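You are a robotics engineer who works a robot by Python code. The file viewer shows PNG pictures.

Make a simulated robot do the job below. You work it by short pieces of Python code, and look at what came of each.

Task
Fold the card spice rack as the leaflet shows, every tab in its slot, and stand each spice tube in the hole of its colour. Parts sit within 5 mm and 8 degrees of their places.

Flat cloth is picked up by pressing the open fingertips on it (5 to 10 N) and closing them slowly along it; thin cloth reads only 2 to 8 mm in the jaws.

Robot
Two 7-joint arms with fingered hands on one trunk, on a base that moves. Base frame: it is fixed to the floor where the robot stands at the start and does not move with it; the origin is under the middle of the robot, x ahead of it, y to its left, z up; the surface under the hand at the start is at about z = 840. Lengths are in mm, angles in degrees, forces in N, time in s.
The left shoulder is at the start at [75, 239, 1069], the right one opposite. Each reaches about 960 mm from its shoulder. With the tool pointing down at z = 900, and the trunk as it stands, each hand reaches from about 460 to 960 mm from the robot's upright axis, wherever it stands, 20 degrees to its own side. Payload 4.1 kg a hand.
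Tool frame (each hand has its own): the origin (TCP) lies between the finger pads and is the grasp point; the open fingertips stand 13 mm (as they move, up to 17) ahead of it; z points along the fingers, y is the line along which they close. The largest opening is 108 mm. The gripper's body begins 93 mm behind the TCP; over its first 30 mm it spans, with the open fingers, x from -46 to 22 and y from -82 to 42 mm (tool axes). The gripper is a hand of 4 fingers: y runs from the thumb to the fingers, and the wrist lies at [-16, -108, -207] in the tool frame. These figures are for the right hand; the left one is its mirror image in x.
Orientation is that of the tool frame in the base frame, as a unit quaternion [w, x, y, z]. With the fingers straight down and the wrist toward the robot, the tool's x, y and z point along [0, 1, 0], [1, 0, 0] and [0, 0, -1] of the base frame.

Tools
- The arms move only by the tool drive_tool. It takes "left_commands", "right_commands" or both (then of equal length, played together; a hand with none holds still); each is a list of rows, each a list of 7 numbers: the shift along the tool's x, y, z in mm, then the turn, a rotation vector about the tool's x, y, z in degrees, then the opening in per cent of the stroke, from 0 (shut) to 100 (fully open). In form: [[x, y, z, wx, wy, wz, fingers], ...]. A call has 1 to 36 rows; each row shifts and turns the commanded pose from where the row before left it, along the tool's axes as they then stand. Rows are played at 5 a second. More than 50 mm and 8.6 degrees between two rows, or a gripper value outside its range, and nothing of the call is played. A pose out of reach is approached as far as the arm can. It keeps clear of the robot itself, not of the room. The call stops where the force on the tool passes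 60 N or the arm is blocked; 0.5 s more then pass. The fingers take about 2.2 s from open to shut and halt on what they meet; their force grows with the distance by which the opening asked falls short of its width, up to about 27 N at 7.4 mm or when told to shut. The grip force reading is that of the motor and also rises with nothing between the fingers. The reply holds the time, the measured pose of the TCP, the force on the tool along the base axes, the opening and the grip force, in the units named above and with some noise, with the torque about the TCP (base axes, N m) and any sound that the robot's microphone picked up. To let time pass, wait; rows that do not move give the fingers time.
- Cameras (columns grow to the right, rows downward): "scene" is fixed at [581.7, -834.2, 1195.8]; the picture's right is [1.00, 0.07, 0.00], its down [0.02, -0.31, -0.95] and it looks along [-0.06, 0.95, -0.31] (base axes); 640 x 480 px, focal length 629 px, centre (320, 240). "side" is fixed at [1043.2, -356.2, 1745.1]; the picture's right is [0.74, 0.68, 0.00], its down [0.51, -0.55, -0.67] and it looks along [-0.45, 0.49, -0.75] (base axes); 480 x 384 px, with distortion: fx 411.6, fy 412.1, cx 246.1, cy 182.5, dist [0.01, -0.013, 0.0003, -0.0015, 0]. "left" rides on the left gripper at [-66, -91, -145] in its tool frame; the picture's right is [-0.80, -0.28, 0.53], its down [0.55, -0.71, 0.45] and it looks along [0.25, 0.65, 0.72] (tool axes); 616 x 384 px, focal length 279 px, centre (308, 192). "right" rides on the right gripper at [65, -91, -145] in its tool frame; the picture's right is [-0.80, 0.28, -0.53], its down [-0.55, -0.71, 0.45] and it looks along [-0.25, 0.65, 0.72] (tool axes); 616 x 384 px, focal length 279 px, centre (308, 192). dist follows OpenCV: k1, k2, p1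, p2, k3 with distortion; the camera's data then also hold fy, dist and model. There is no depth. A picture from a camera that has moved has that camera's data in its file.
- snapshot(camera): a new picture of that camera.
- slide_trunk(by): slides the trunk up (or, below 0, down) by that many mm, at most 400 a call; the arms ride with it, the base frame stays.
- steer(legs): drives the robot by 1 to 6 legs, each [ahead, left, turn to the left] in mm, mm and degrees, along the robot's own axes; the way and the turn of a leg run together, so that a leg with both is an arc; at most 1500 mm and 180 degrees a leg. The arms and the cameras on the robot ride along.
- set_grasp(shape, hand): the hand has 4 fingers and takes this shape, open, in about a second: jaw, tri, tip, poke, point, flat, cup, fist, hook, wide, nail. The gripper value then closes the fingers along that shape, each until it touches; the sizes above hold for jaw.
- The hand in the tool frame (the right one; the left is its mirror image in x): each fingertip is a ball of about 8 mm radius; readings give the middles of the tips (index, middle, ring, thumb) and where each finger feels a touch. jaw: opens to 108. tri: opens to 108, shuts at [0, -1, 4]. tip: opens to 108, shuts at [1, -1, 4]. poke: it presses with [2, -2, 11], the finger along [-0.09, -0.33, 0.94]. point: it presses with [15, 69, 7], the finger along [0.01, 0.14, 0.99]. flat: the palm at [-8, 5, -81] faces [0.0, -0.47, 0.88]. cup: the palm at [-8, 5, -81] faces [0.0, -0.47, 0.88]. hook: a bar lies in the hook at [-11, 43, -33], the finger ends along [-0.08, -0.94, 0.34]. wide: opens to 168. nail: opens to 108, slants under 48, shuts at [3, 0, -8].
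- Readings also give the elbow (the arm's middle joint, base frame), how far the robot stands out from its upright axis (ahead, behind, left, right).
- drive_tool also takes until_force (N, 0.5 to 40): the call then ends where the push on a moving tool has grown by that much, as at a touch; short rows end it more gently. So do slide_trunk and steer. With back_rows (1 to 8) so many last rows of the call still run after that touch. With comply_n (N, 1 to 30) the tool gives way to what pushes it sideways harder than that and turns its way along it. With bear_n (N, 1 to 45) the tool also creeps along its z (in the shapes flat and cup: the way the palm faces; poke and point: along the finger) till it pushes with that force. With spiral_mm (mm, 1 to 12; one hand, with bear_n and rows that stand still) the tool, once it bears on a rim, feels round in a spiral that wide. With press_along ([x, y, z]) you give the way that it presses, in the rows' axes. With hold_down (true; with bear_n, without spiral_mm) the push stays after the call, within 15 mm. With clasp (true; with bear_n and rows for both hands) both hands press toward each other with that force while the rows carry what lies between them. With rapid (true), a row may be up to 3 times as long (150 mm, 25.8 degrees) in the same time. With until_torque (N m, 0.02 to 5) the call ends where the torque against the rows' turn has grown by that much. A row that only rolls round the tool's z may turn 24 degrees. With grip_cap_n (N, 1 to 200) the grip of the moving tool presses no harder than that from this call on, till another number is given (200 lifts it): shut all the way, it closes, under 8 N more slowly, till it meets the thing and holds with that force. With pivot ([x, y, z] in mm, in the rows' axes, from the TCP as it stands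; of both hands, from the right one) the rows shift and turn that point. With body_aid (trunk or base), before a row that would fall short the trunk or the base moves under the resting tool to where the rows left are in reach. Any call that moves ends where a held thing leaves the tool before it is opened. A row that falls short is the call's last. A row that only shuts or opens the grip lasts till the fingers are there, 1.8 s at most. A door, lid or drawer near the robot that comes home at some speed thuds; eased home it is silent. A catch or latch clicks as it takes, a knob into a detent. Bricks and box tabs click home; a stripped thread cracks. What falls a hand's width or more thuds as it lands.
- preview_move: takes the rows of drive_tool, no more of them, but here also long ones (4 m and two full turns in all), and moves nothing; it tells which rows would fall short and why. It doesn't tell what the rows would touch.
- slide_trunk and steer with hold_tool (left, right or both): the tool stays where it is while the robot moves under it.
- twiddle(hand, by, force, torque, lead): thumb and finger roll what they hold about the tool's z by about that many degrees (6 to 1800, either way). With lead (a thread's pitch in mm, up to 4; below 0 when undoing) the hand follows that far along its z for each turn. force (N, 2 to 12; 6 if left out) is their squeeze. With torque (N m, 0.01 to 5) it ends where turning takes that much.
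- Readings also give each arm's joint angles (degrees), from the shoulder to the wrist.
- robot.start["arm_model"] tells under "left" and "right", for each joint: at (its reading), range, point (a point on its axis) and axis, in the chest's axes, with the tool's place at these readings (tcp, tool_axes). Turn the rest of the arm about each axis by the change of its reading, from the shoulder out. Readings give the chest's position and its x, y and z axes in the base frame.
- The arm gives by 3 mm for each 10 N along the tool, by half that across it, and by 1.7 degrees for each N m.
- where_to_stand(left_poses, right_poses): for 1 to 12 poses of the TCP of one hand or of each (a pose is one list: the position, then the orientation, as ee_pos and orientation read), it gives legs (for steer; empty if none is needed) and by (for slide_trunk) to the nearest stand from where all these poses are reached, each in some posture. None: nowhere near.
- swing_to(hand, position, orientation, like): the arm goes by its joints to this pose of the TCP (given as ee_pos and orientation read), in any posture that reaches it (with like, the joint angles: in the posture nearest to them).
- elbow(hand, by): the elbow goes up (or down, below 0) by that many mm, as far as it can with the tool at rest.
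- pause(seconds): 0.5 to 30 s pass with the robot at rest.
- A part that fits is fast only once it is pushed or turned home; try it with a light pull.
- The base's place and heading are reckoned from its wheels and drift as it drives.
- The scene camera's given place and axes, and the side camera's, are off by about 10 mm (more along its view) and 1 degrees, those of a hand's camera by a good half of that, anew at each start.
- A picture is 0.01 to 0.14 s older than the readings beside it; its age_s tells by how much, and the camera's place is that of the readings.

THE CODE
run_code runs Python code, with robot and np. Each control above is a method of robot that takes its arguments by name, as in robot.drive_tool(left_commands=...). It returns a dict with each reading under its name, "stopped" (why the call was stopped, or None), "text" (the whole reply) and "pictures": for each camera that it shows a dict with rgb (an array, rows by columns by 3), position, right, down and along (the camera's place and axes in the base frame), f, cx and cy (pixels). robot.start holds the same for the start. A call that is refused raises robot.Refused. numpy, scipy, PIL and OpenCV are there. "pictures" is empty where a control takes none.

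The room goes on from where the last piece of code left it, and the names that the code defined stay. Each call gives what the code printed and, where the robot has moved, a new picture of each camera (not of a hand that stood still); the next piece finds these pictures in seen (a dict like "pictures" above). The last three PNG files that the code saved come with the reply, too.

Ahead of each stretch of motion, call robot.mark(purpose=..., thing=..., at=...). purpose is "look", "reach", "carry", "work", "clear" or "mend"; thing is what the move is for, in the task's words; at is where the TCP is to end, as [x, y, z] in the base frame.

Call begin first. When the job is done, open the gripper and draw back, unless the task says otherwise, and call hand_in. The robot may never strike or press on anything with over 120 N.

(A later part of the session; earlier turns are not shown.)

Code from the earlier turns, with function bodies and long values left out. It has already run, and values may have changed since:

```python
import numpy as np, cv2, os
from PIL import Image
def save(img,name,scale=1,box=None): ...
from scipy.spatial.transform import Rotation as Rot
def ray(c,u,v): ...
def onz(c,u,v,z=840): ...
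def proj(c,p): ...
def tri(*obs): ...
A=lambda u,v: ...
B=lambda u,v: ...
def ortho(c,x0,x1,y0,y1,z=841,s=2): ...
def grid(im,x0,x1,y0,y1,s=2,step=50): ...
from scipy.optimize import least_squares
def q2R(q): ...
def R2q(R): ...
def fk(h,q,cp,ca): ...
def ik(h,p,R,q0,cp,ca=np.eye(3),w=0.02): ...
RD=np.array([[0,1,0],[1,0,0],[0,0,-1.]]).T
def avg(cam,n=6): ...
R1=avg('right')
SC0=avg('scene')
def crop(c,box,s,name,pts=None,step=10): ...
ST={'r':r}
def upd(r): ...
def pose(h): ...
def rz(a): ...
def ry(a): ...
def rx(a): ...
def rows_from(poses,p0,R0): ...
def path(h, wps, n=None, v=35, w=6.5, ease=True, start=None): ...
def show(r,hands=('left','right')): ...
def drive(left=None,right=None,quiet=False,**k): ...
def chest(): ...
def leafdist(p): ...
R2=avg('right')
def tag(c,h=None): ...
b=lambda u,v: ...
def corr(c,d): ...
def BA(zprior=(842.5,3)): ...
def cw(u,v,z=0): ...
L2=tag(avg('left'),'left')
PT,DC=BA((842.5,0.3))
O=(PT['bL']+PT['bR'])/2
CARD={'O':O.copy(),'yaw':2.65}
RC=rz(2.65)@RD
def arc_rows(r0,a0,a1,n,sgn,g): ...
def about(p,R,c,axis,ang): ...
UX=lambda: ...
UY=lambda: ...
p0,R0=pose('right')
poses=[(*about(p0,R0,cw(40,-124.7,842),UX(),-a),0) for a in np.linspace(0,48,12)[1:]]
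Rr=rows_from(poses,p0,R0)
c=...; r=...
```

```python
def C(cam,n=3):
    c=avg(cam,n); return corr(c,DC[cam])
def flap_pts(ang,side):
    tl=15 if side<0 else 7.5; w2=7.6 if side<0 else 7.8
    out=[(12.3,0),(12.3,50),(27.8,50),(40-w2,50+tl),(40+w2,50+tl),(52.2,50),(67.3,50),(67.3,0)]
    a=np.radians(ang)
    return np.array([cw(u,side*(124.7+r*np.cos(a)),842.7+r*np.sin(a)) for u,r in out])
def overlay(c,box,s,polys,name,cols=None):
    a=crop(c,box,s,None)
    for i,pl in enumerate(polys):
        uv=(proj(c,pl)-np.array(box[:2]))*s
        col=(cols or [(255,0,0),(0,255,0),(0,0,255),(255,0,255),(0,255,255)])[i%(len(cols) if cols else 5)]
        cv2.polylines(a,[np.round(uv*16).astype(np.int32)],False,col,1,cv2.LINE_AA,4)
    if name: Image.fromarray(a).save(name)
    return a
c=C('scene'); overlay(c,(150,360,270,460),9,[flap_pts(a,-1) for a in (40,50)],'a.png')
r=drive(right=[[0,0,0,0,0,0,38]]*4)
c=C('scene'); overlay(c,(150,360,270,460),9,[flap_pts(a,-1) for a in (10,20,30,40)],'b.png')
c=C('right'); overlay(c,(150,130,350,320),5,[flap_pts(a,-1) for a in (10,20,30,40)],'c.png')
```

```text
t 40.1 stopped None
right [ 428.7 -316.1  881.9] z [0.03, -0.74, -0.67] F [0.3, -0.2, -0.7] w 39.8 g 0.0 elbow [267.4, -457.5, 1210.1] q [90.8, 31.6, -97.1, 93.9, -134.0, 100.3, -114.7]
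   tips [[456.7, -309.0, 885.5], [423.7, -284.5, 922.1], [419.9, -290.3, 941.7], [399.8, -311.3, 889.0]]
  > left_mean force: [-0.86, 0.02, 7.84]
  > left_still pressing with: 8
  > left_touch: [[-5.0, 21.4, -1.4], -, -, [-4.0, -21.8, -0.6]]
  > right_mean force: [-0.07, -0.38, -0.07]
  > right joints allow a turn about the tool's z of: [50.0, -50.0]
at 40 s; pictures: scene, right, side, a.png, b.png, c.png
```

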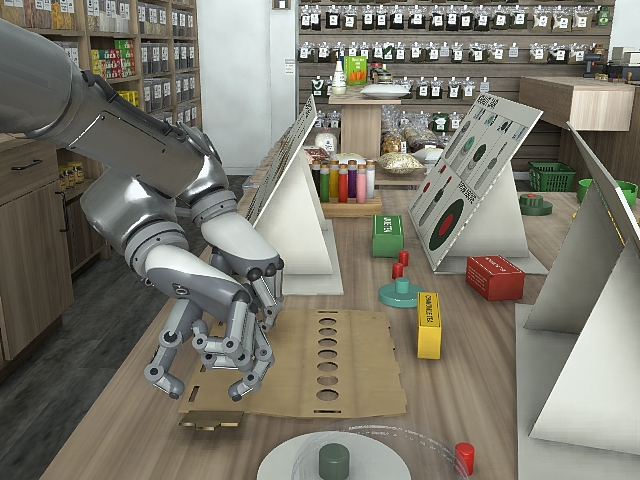

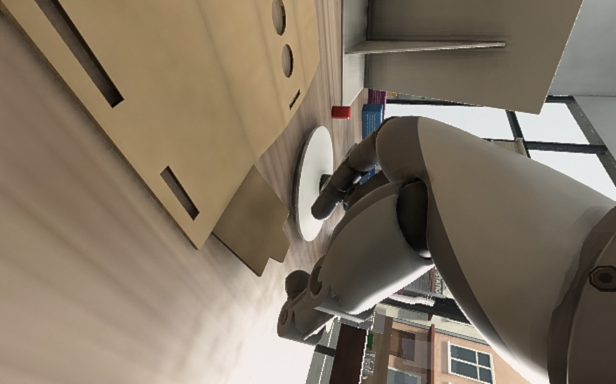

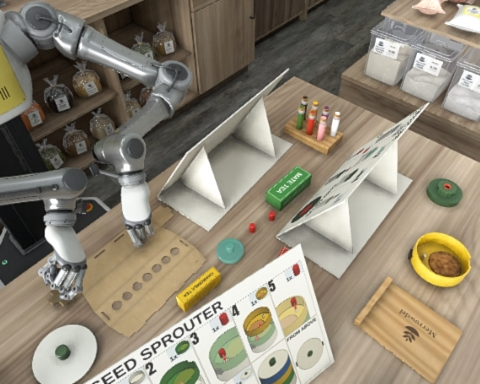

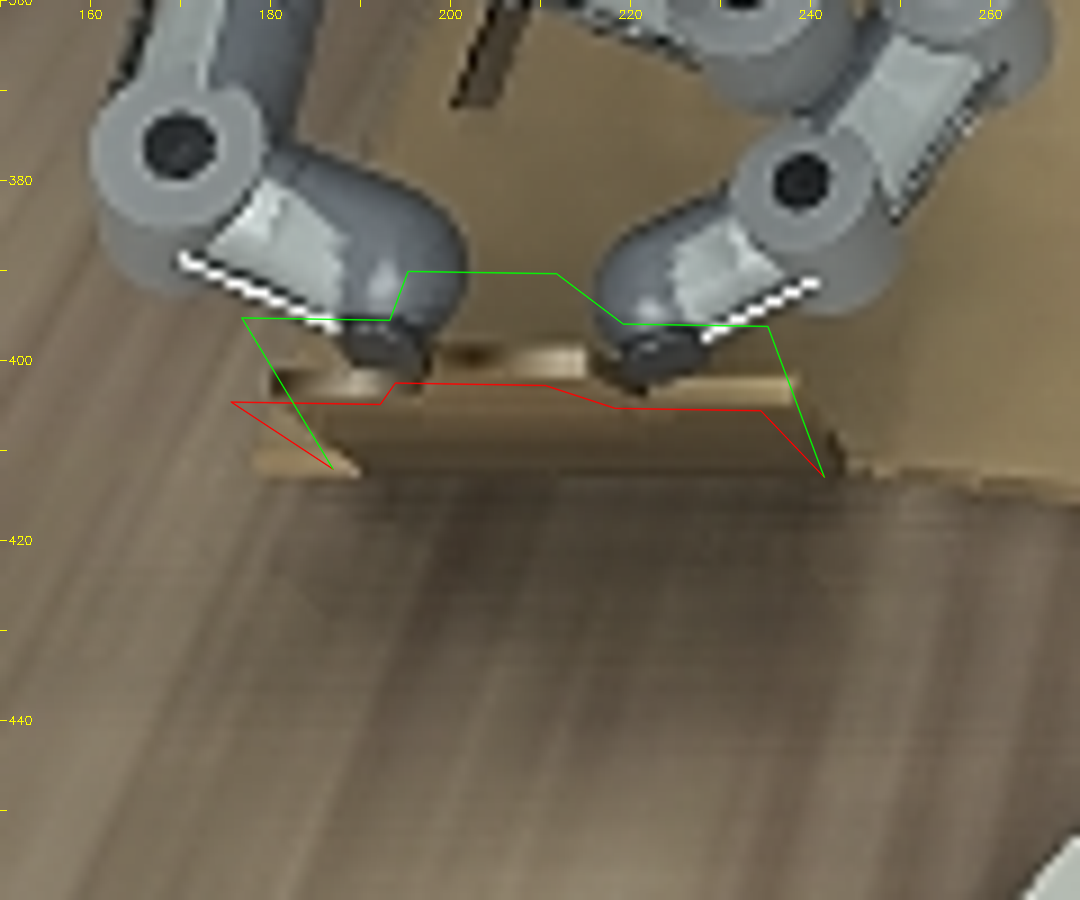

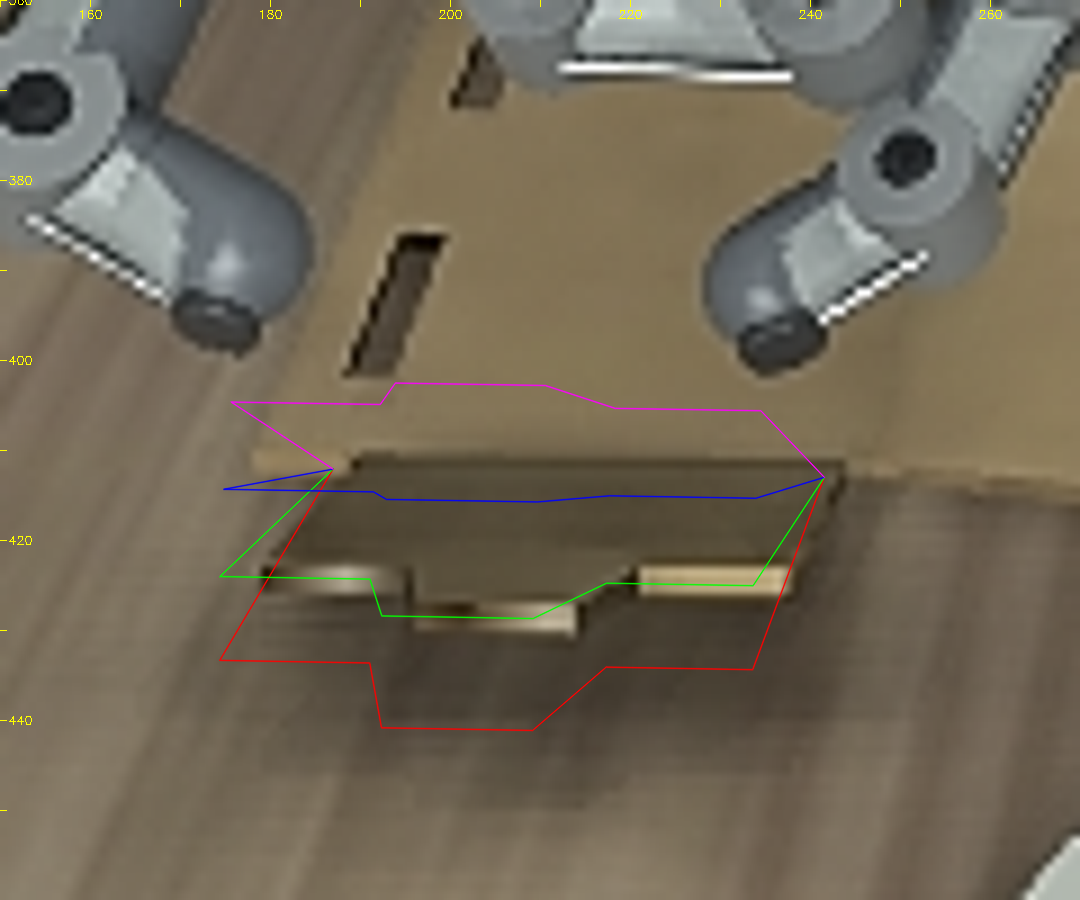

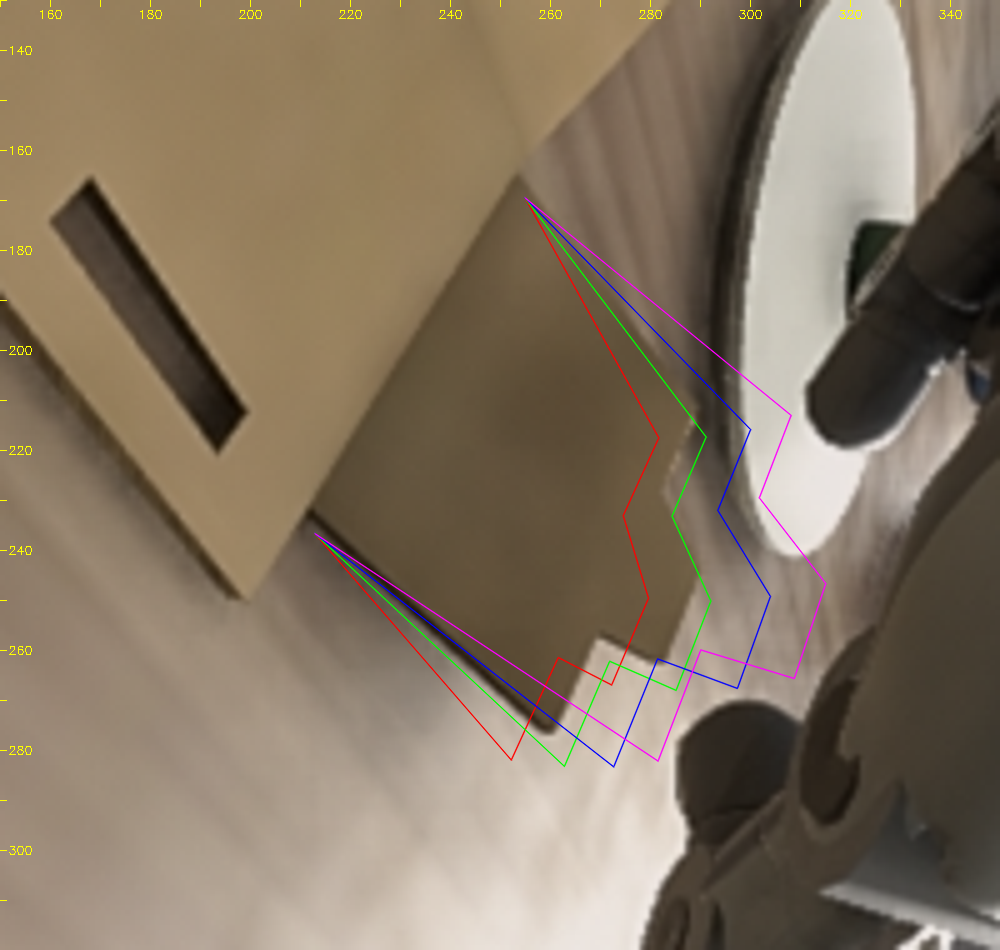

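```python
from scipy.ndimage import map_coordinates, gaussian_filter
ZT=842.7; TH=2.4
M=dict(x=O[0],y=O[1],yaw=2.65,fR=20.,fL=0.,a1=0.,a2=0.,a3=0.,dz=0.)
U1,W1,W2,W3=69.8,51.3,60.0,49.5
def rect(u0,u1,v0,v1): return [(u0,v0),(u1,v0),(u1,v1),(u0,v1),(u0,v0)]
def card_polys(m,off=0.,parts=None):
    # off: depth below the inner (top) face
    R=rz(m['yaw']);o=np.array([m['x'],m['y'],ZT+m['dz']]);out={}
    W=lambda p:(np.array(p)@R.T)+o
    hz=-TH/2
    def panel(org,ang,pts):
        a=np.radians(ang);d=np.array([np.cos(a),0,np.sin(a)]);n=np.array([-np.sin(a),0,np.cos(a)])
        return W([org+d*s+np.array([0,v,0])+n*(-hz-off) for s,v in pts])
    nx=lambda org,ang,w: org+w*np.array([np.cos(np.radians(ang)),0,np.sin(np.radians(ang))])
    o0=np.array([0,0,hz]);o1=nx(o0,0,U1);A1=m['a1'];o2=nx(o1,A1,W1);A2=A1+m['a2'];o3=nx(o2,A2,W2);A3=A2+m['a3']
    out['base']=[panel(o0,0,[(12.3,124.7),(0,124.7),(0,-124.7),(12.3,-124.7)])]+[panel(o0,0,rect(7,12.5,v-15.7,v+15.7)) for v in(-92.8,-31,31,92.8)]
    out['back']=[panel(o1,A1,[(0,s*124.7),(W1,s*134.7)]) for s in(1,-1)]
    out['top']=[panel(o2,A2,[(0,s*134.7),(W2,s*134.7)]) for s in(1,-1)]+[panel(o2,A2,rect(16.3,43.7,s*124.7-2.3,s*124.7+2.3)) for s in(1,-1)]
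    out['top']+=[panel(o2,A2,[(30+12*np.cos(t),v+12*np.sin(t)) for t in np.linspace(0,2*np.pi,17)]) for v in np.arange(-3,4)*31.]
    fr=[(0,134.7),(W3,124.7)]
    for v in(92.8,31,-31,-92.8): fr+=[(W3,v+14),(W3+2.7,v+13),(W3+2.7,v-13),(W3,v-14)]
    out['front']=[panel(o3,A3,fr+[(W3,-124.7),(0,-134.7)])]
    out['creases']=[panel(o1,A1,[(0,-124.7),(0,124.7)]),panel(o2,A2,[(0,-134.7),(0,134.7)]),panel(o3,A3,[(0,-134.7),(0,134.7)])]
    for k,s,tl in(('fR',-1,15),('fL',1,7.6)):
        a=np.radians(m[k]);e=-hz-off
        out[k]=[W([(u,s*(124.7+r*np.cos(a)-e*np.sin(a)),hz+r*np.sin(a)+e*np.cos(a)) for u,r in[(12.3,0),(12.3,50),(27.8,50),(32.3,50+tl),(47.7,50+tl),(52.2,50),(67.3,50),(67.3,0)]])]
    return out if parts is None else [p for k in parts for p in out[k]]
def samp(polys,step=3.0,ns=None):
    Pp=[];T=[];nn=[];i=0
    for pl in polys:
        for a,b in zip(pl[:-1],pl[1:]):
            n=ns[i] if ns is not None else max(1,int(np.linalg.norm(b-a)/step));i+=1;nn.append(n)
            for t in (np.arange(n)+.5)/n: Pp.append(a+(b-a)*t);T.append(b-a)
    return np.array(Pp),np.array(T),nn
def fit(m,free,views,wins=(5,3,2,1.5),verbose=True):
    # views: list of (cam,parts,off)
    m=dict(m);ims=[gaussian_filter(v[0]['rgb'].astype(float),(0.6,0.6,0)) for v in views]
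    for win in wins:
        data=[]
        for (c,parts,off),im in zip(views,ims):
            Pp,T,nn=samp(card_polys(m,off,parts));uv=proj(c,Pp);t=proj(c,Pp+T*1e-3)-uv;t/=np.linalg.norm(t,axis=1)[:,None]+1e-12;n=np.c_[-t[:,1],t[:,0]]
            ss=np.arange(-win-.5,win+.51,.25);q=uv[:,None]+ss[None,:,None]*n[:,None]
            pr=np.stack([map_coordinates(im[...,k],[q[...,1]-.5,q[...,0]-.5],order=1,mode='nearest') for k in range(3)],-1)
            g=np.linalg.norm(pr[:,4:]-pr[:,:-4],axis=2);j=g.argmax(1);gm=g.max(1)
            H_,W_=im.shape[:2]
            tan=((pr[...,0]-pr[...,2])/(pr.sum(-1)+30)).max(1)>0.08
            ok=(gm>6)&(j>0)&(j<g.shape[1]-1)&(uv[:,0]>3)&(uv[:,0]<W_-3)&(uv[:,1]>3)&(uv[:,1]<H_-3)&tan&((Pp-c['position'])@c['along']>20)
            data.append((uv+ss[2:-2][j][:,None]*n,n,ok,nn))
        def f(x):
            mm=dict(m);mm.update(zip(free,x));res=[]
            for (c,parts,off),(tg,n,ok,nn) in zip(views,data):
                res.append((((proj(c,samp(card_polys(mm,off,parts),ns=nn)[0])-tg)*n).sum(1))[ok])
            return np.concatenate(res+[1e-2*(x-x0)])
        x0=np.array([m[k] for k in free],float)
        s=least_squares(f,x0,loss='cauchy',f_scale=max(0.6,win/4),x_scale=1.0,diff_step=1e-5);m.update(zip(free,map(float,s.x)))
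    if verbose: print({k:round(m[k],2) for k in free},'n',[int(d[2].sum()) for d in data],'med',np.median(np.abs(s.fun)).round(2))
    return m
def setcard(m): CARD['O']=np.array([m['x'],m['y'],0]);CARD['yaw']=m['yaw']
ALL=['base','back','top','front','fR','fL']
m0=dict(M,fR=0.)
for nm,c in(('R1',corr(R1,DC['right'])),('R2',corr(R2,DC['right'])),('L2',corr(L2,DC['left'])),('SC0',corr(SC0,DC['scene']))):
    print(nm,end=' ');fit(m0,['x','y','yaw'],[(c,ALL,0)])
cs,cr,cl=C('scene'),C('right'),C('left')
M=fit(dict(M,x=M['x']+1.5,y=M['y']+2.5,yaw=3.1),['x','y','yaw','fR'],[(cs,ALL,0),(cr,ALL,0),(cl,['base','top','back'],0)])
setcard(M)
overlay(cs,(160,280,420,450),5,card_polys(M,0,ALL),'a.png',[(255,0,0)]);overlay(cl,(230,0,530,384),3,card_polys(M,0,ALL),'b.png',[(255,0,0)]);overlay(cr,(0,0,350,320),3,card_polys(M,0,ALL),'c.png',[(255,0,0)]);
```

```text
R1 {'x': 382.33, 'y': -155.17, 'yaw': 2.86} n [512] med 0.25
R2 {'x': 381.24, 'y': -155.75, 'yaw': 2.78} n [354] med 0.25
L2 {'x': 381.41, 'y': -154.9, 'yaw': 2.77} n [376] med 0.25
SC0 {'x': 381.62, 'y': -155.35, 'yaw': 2.81} n [587] med 0.25
{'x': 382.08, 'y': -152.42, 'yaw': 3.31, 'fR': 17.96} n [439, 170, 196] med 0.25
at 40 s; pictures: a.png, b.png, c.png
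```

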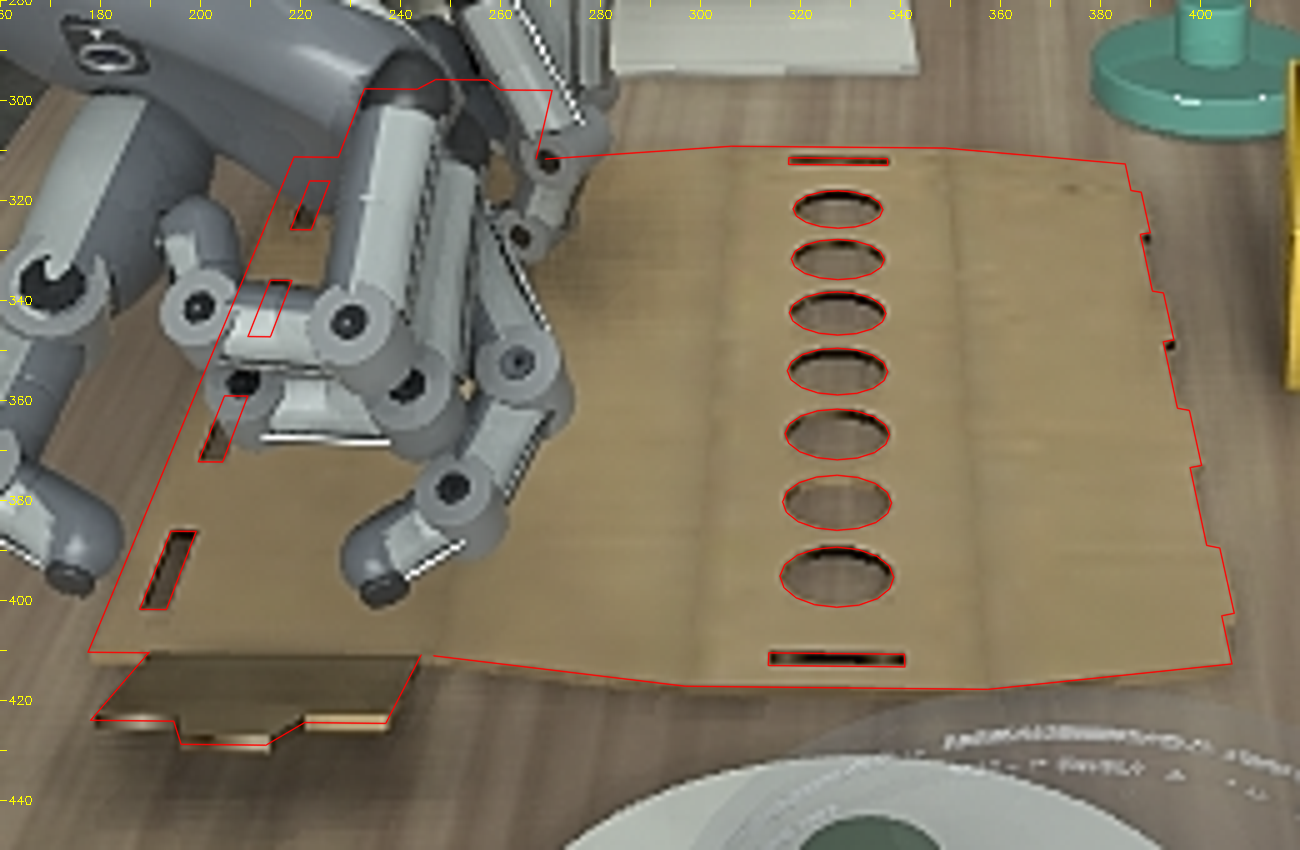

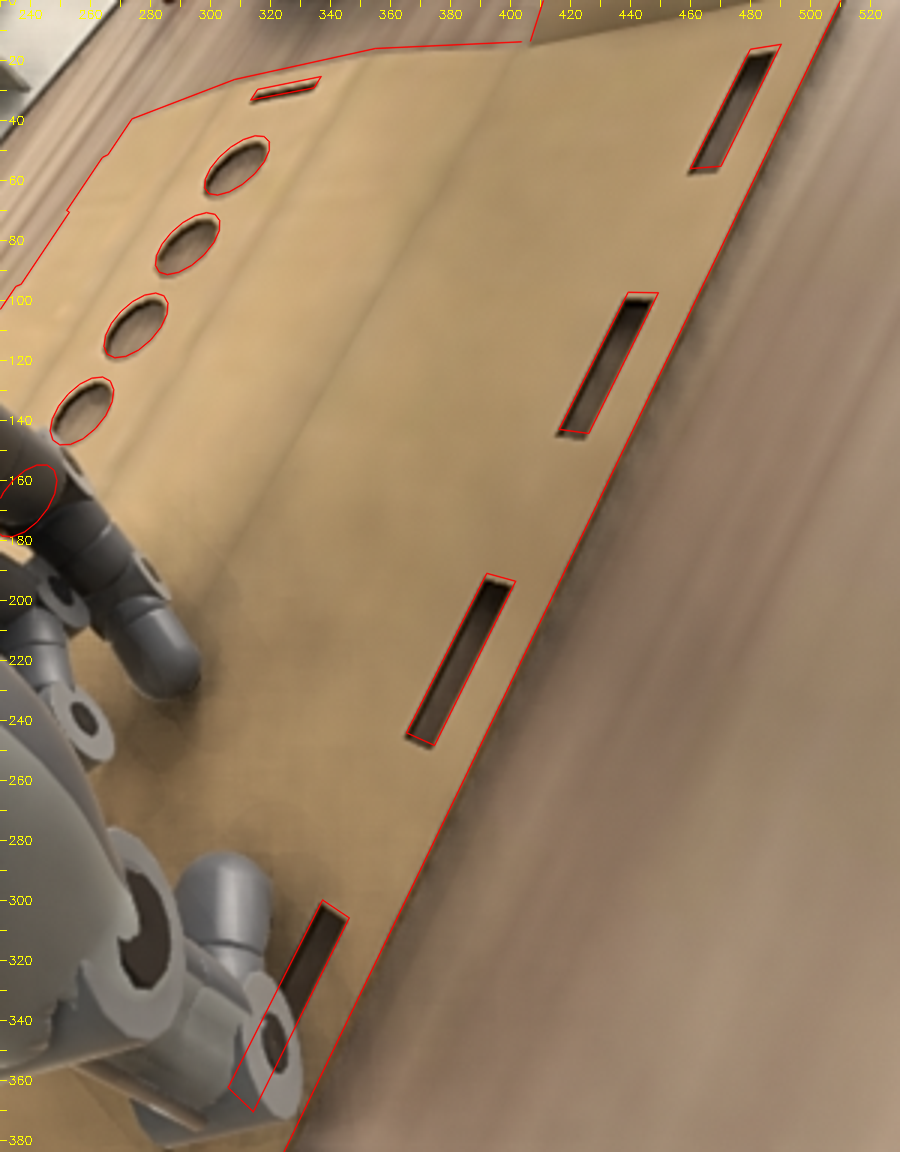

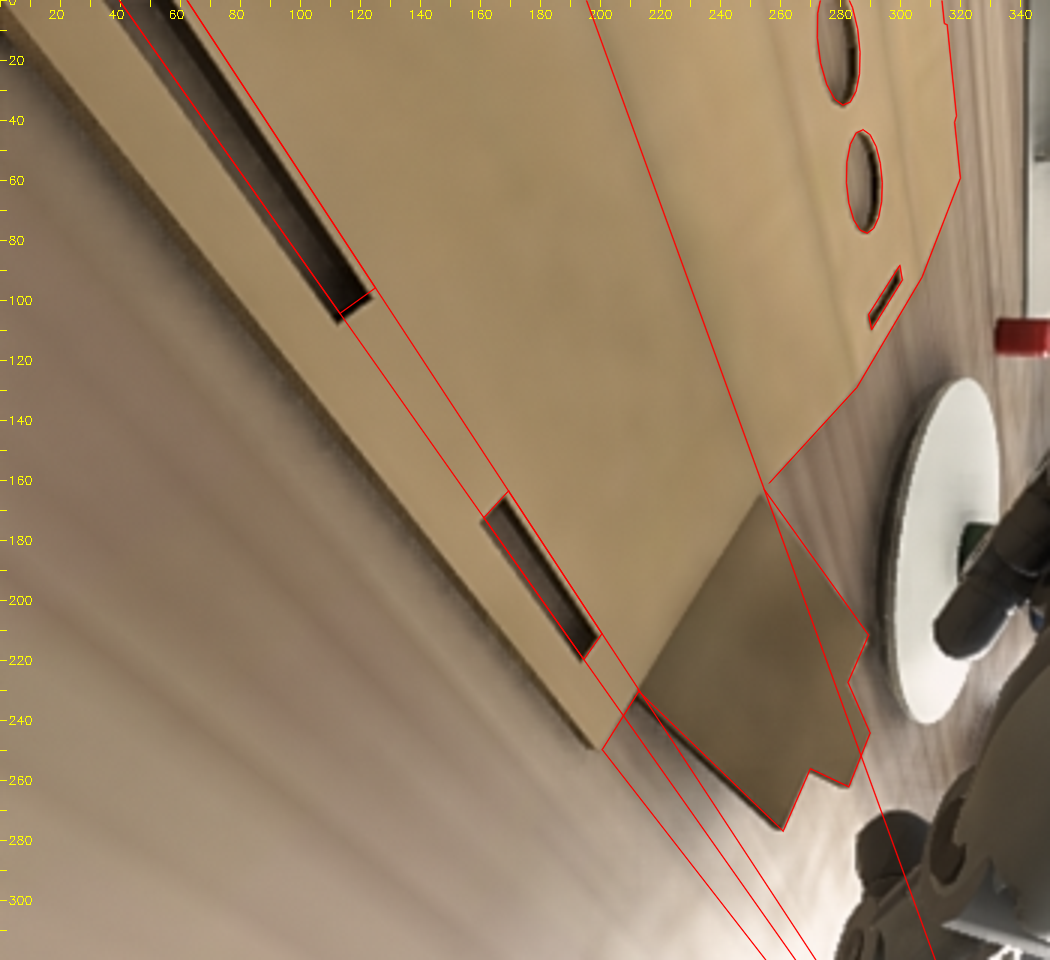

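```python
RC=rz(CARD['yaw'])@RD
def pushpose(th,r_,side=-1,u=40,tipx=3.5,tipz=6.8,d=9.2):
    a=np.radians(th); v=124.7+r_*np.cos(a)+d*np.sin(a); z=841.5+r_*np.sin(a)-d*np.cos(a)
    return cw(u,side*(v+tipx),z-tipz)
robot.mark(purpose="reach",thing="under the right end flap",at=cw(40,-190,843).tolist())
Rr=path('right',[(cw(40,-185,884),rx(-28)@RC,20),(cw(40,-205,868),rx(-8)@RC,3),(cw(40,-205,848),RC,0),(cw(40,-197,843.5),RC,0)],v=12,w=6)
r=drive(right=Rr)
print(ST['r']['right_fingertips'])
cs=C('scene',2);overlay(cs,(140,360,290,480),7,card_polys(M,0,['fR']),'a.png',[(255,0,0)]);
```

```text
t 43.0 stopped None
right [ 431.7 -347.3  844.7] z [-0.0, -0.0, -1.0] F [0.2, 0.3, -0.8] w 0.0 g 6.9 elbow [184.3, -643.8, 1181.6] q [75.0, 59.2, -83.3, 103.1, -129.3, 57.2, -108.6]
   tips [[436.0, -343.8, 852.3], [428.3, -358.0, 900.2], [425.5, -374.8, 908.4], [425.9, -344.8, 853.9]]
  > left_still pressing with: 8
  > left_touch: [[-5.5, 20.9, -1.2], -, -, [-3.7, -21.6, -0.7]]
  > right joints allow a turn about the tool's z of: [320.0, -30.0]
[[3.2, 4.5, -7.6], [-10.6, -4.1, -55.5], [-27.2, -7.9, -63.7], [2.8, -5.7, -9.2]]
at 43 s; pictures: scene, right, side, a.png
```

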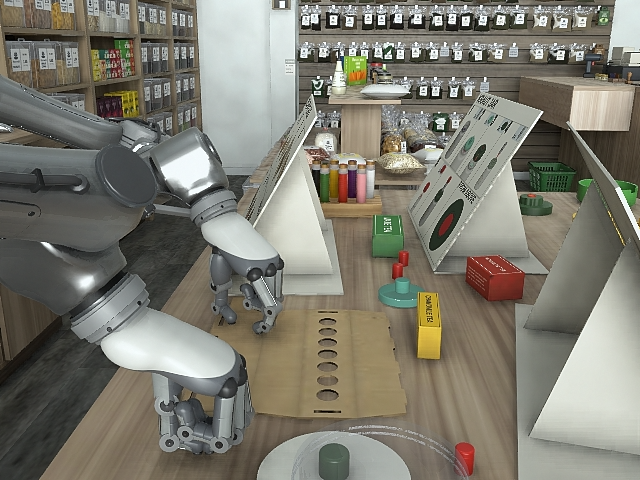

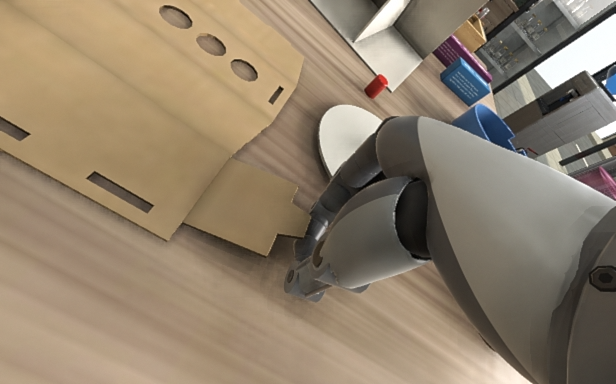

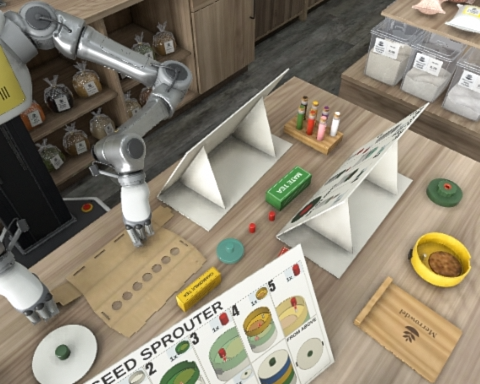

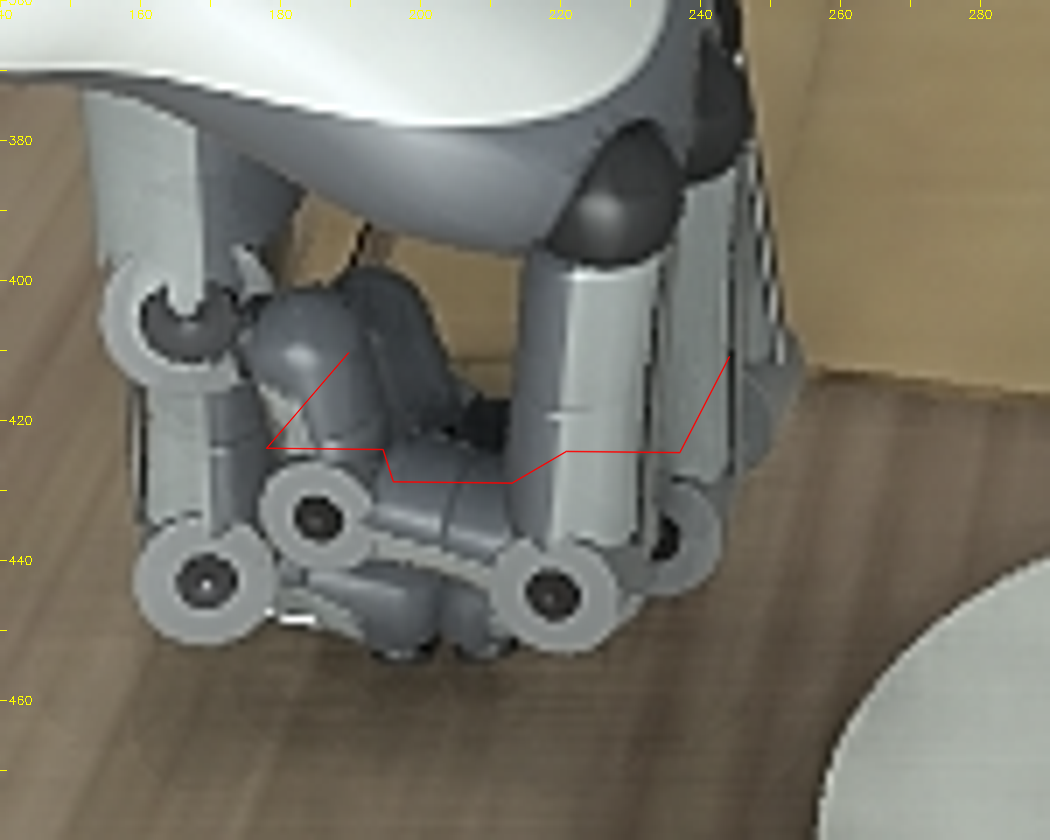

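```python
robot.mark(purpose="work",thing="fold up the right end flap",at=pushpose(110,44).tolist())
wps=[(cw(40,-191,842.2),RC,0),(cw(40,-185,843),RC,0)]+[(pushpose(t,r_,tipx=3.2,tipz=8.4,d=9.7),RC,0) for t,r_ in((30,56),(45,55),(60,52),(75,48),(90,44),(100,43),(110,43))]
Rr=path('right',wps,v=6)
r=drive(right=Rr+[[0]*7]*2)
cs,cr,cl=C('scene',2),C('right',2),C('left',2)
Mt=fit(dict(M,fR=110.),['x','y','yaw','fR'],[(cs,ALL,0),(cr,ALL,0),(cl,['base','top','back','fR'],0)],wins=(8,5,3,2))
overlay(cs,(150,320,330,450),6,card_polys(Mt,0,ALL),'a.png',[(255,0,0)]);overlay(cr,(100,100,380,384),4,card_polys(Mt,0,ALL),'c.png',[(255,0,0)]);
```

```text
t 47.8 stopped None
right [ 430.5 -273.   875.8] z [-0.0, -0.0, -1.0] F [0.2, -0.2, 0.3] w 0.0 g 3.3 elbow [218.2, -596.3, 1189.9] q [79.7, 51.2, -81.3, 102.9, -127.8, 65.5, -104.3]
   tips [[436.3, -268.6, 882.3], [427.2, -281.8, 934.0], [426.8, -300.0, 941.0], [424.0, -272.0, 884.5]]
  > left_mean force: [0.4, 1.17, 8.0]
  > left_still pressing with: 8
  > left_touch: [[-5.0, 22.0, -1.0], -, -, [-4.3, -23.1, -1.5]]
  > right_mean force: [0.11, -1.31, 0.07]
  > right joints allow a turn about the tool's z of: [310.0, -40.0]
{'x': 381.85, 'y': -151.51, 'yaw': 3.29, 'fR': 109.27} n [363, 373, 275] med 0.51
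at 48 s; pictures: scene, right, side, a.png, c.png
```

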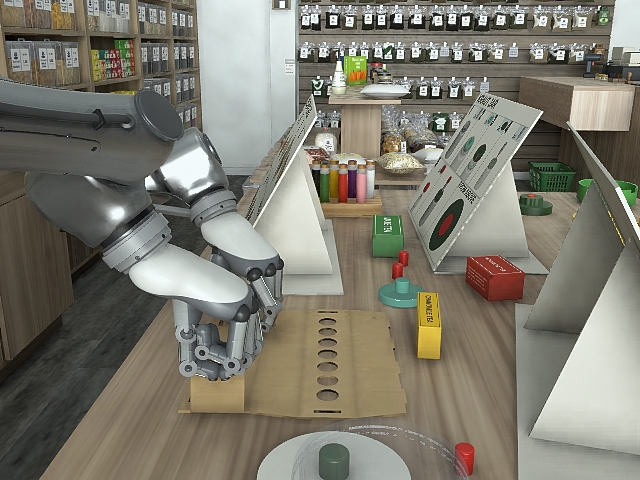

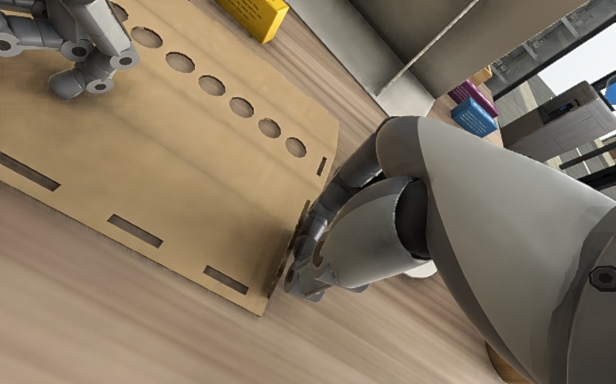

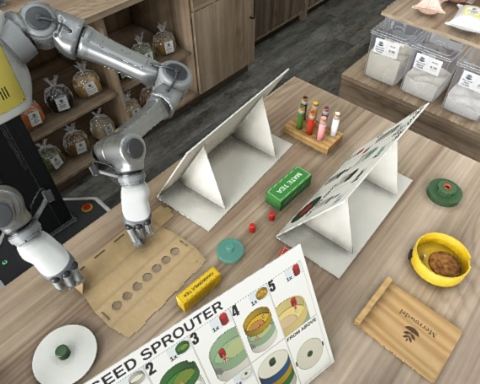

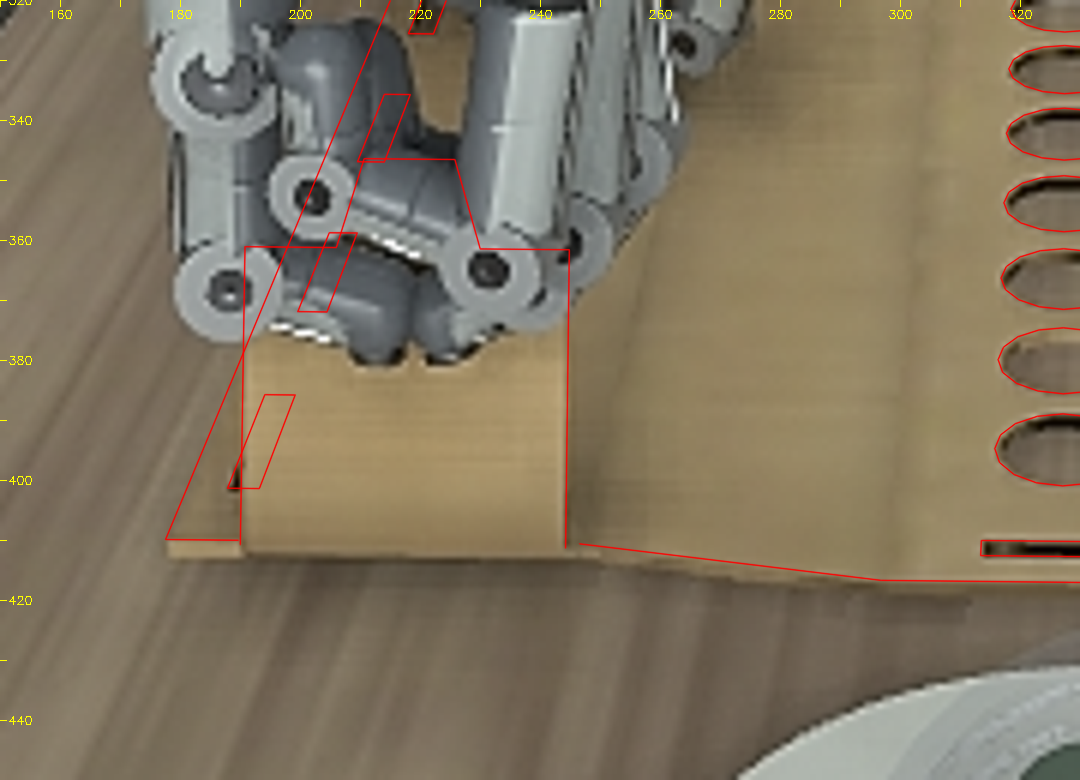

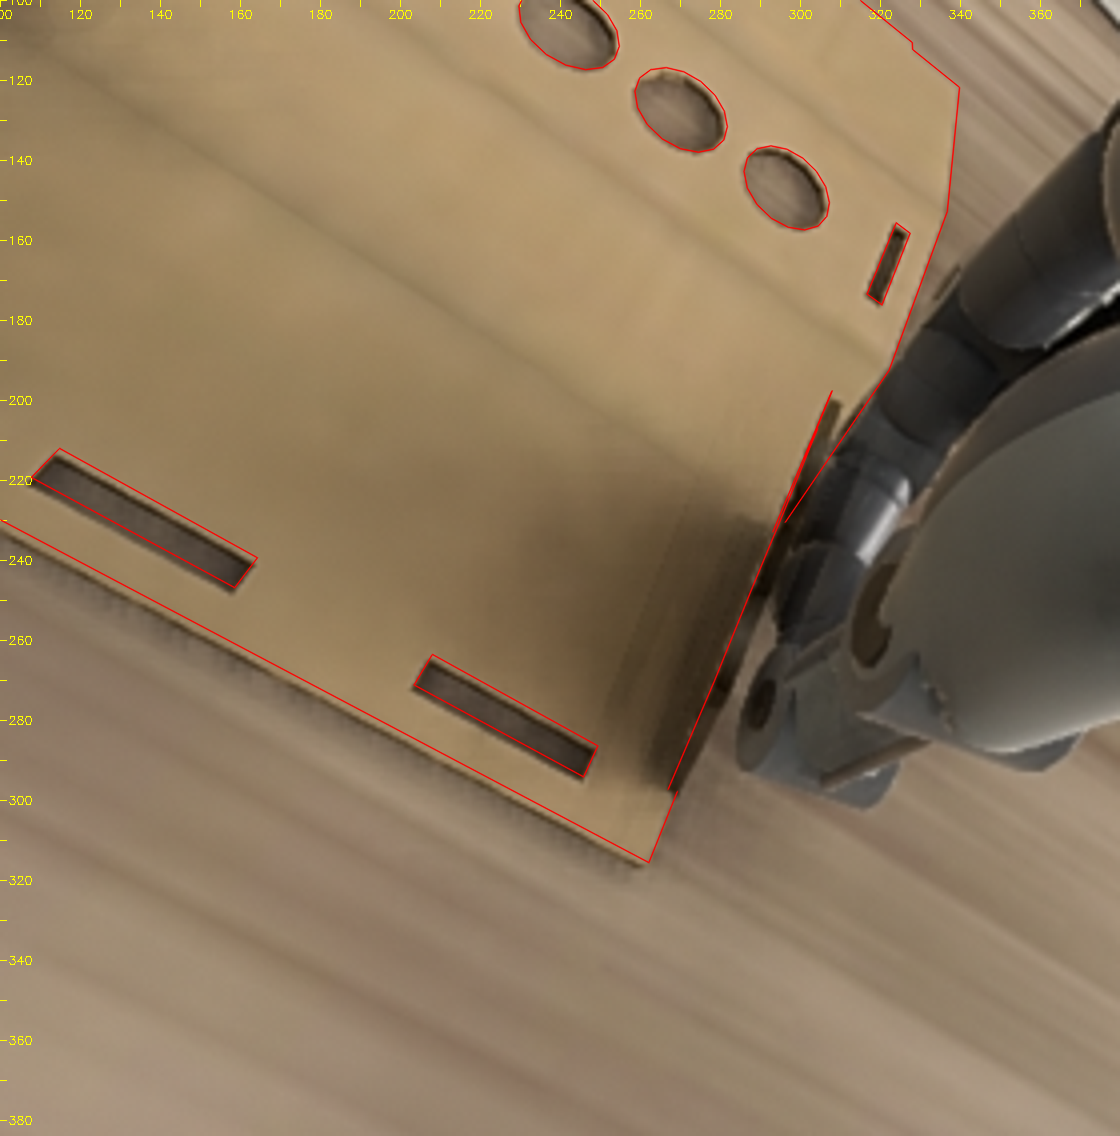

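```python
M=dict(Mt);setcard(M)
robot.mark(purpose="clear",thing="right end flap",at=cw(40,-146,882).tolist())
r=drive(right=path('right',[(cw(40,-147,882),RC,6)],n=5))
cs,cr,cl=C('scene',3),C('right',3),C('left',2)
Mt=fit(dict(M,fR=88.),['x','y','yaw','fR'],[(cs,ALL,0),(cr,ALL,0)],wins=(8,5,3,2))
overlay(cs,(150,320,330,450),6,card_polys(Mt,0,ALL),'a.png',[(255,0,0)]);overlay(cr,(200,140,360,330),6,card_polys(Mt,0,ALL),'c.png',[(255,0,0)]);
```

```text
t 49.1 stopped None
right [ 430.2 -294.3  882.3] z [-0.0, -0.0, -1.0] F [0.4, 0.2, 0.4] w 5.3 g 0.1 elbow [207.4, -613.8, 1197.3] q [79.4, 54.6, -81.2, 104.1, -126.7, 64.1, -106.0]
   tips [[440.9, -290.4, 889.9], [426.7, -303.9, 933.1], [424.9, -321.7, 941.9], [418.0, -293.5, 891.8]]
  > left_still pressing with: 8
  > left_touch: [[-4.8, 21.4, -0.6], -, -, [-3.7, -22.2, -1.4]]
  > right joints allow a turn about the tool's z of: [310.0, -40.0]
{'x': 381.27, 'y': -152.72, 'yaw': 3.35, 'fR': 88.48} n [381, 343] med 0.44
at 49 s; pictures: scene, right, side, a.png, c.png
```

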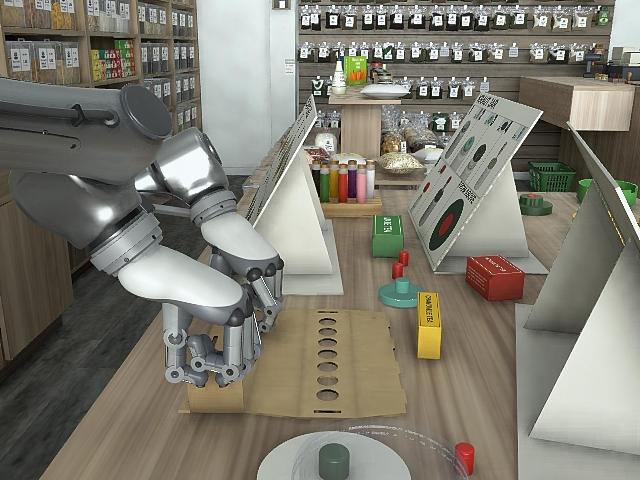

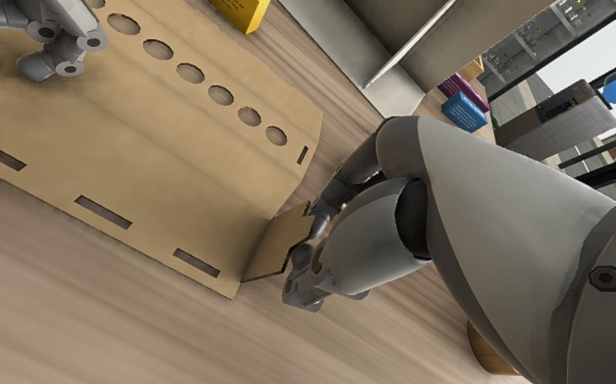

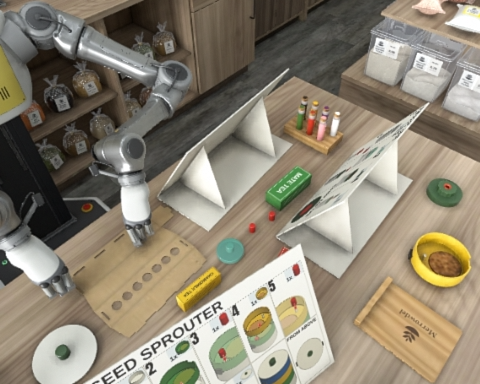

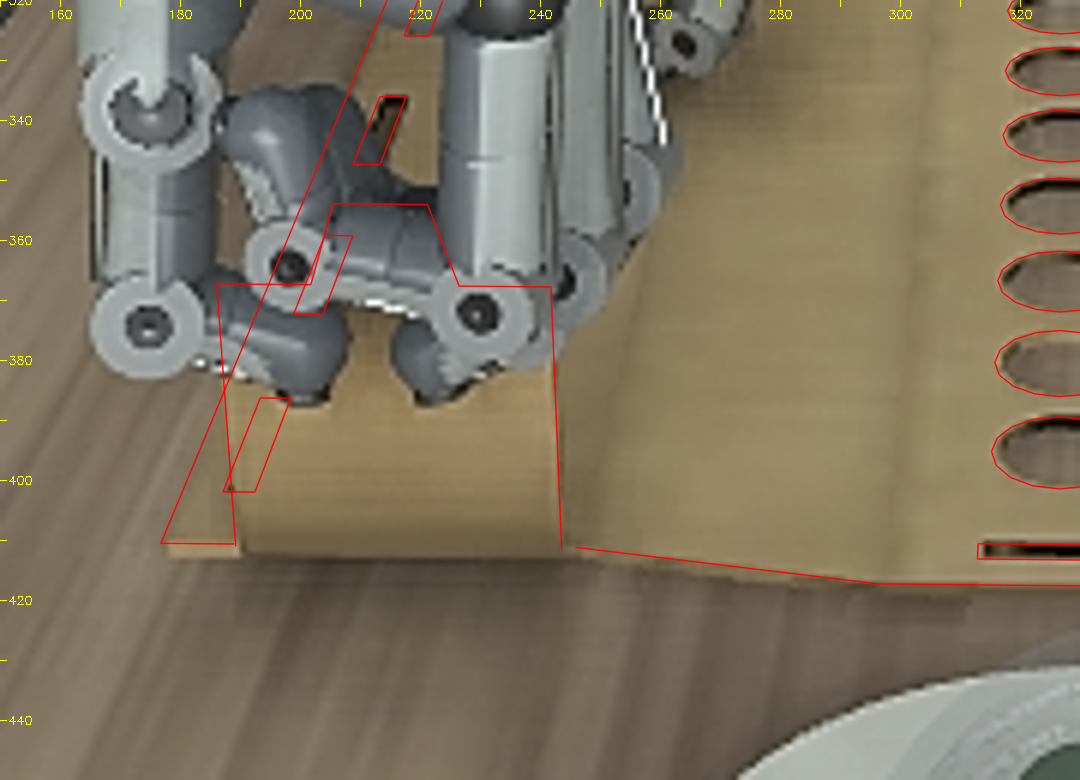

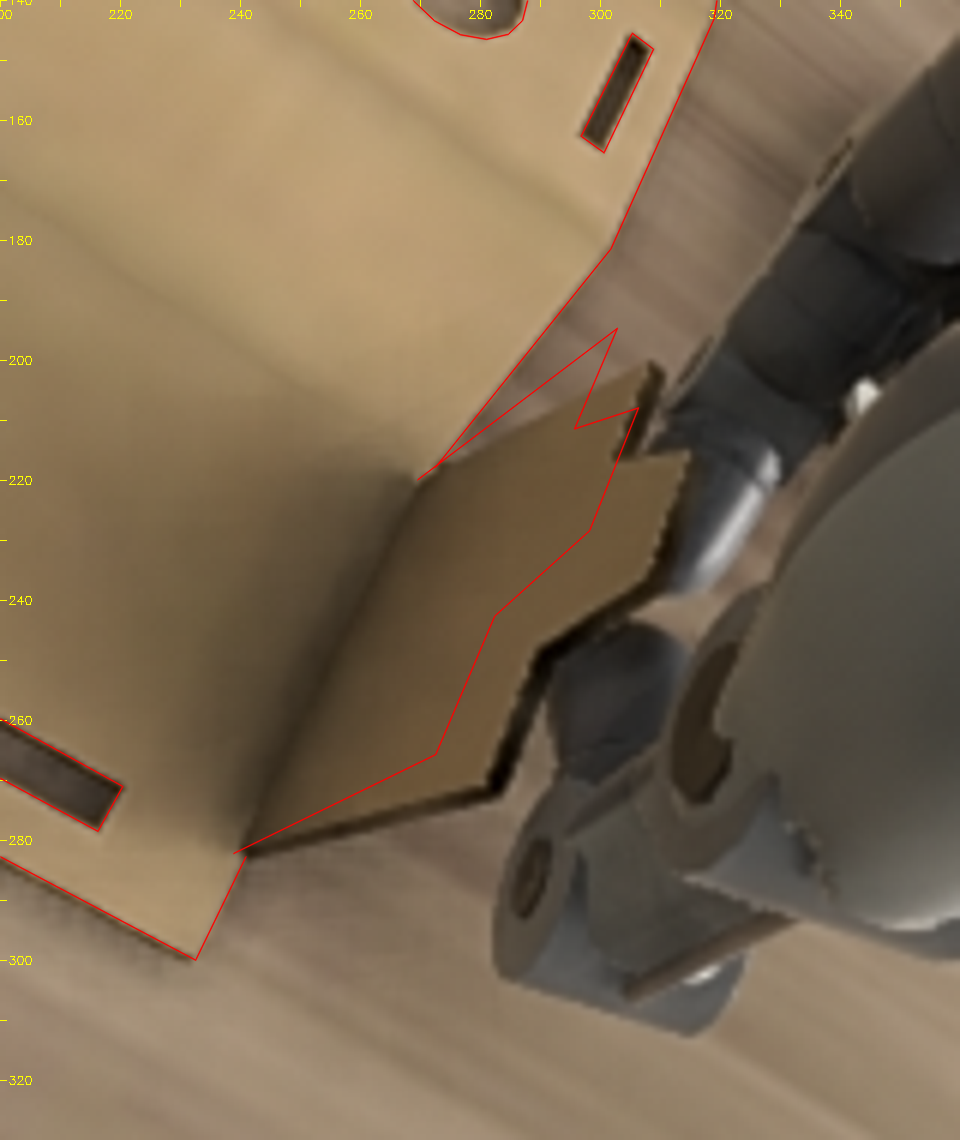

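```python
for a0 in (79,82,85):
    Mt=fit(dict(M,fR=float(a0),x=381.3,y=-152.7),['x','y','yaw','fR'],[(cr,ALL,0)],wins=(3,2,1.5))
overlay(cr,(220,180,330,310),8,card_polys(Mt,0,['fR','base'])+card_polys(Mt,TH,['fR']),'c.png',[(255,0,0)]*6+[(0,255,0)]);
```

```text
{'x': 381.0, 'y': -152.99, 'yaw': 3.48, 'fR': 79.32} n [370] med 0.24
{'x': 381.02, 'y': -152.95, 'yaw': 3.47, 'fR': 82.04} n [379] med 0.25
{'x': 381.02, 'y': -152.94, 'yaw': 3.47, 'fR': 82.02} n [380] med 0.25
at 49 s; pictures: c.png
```

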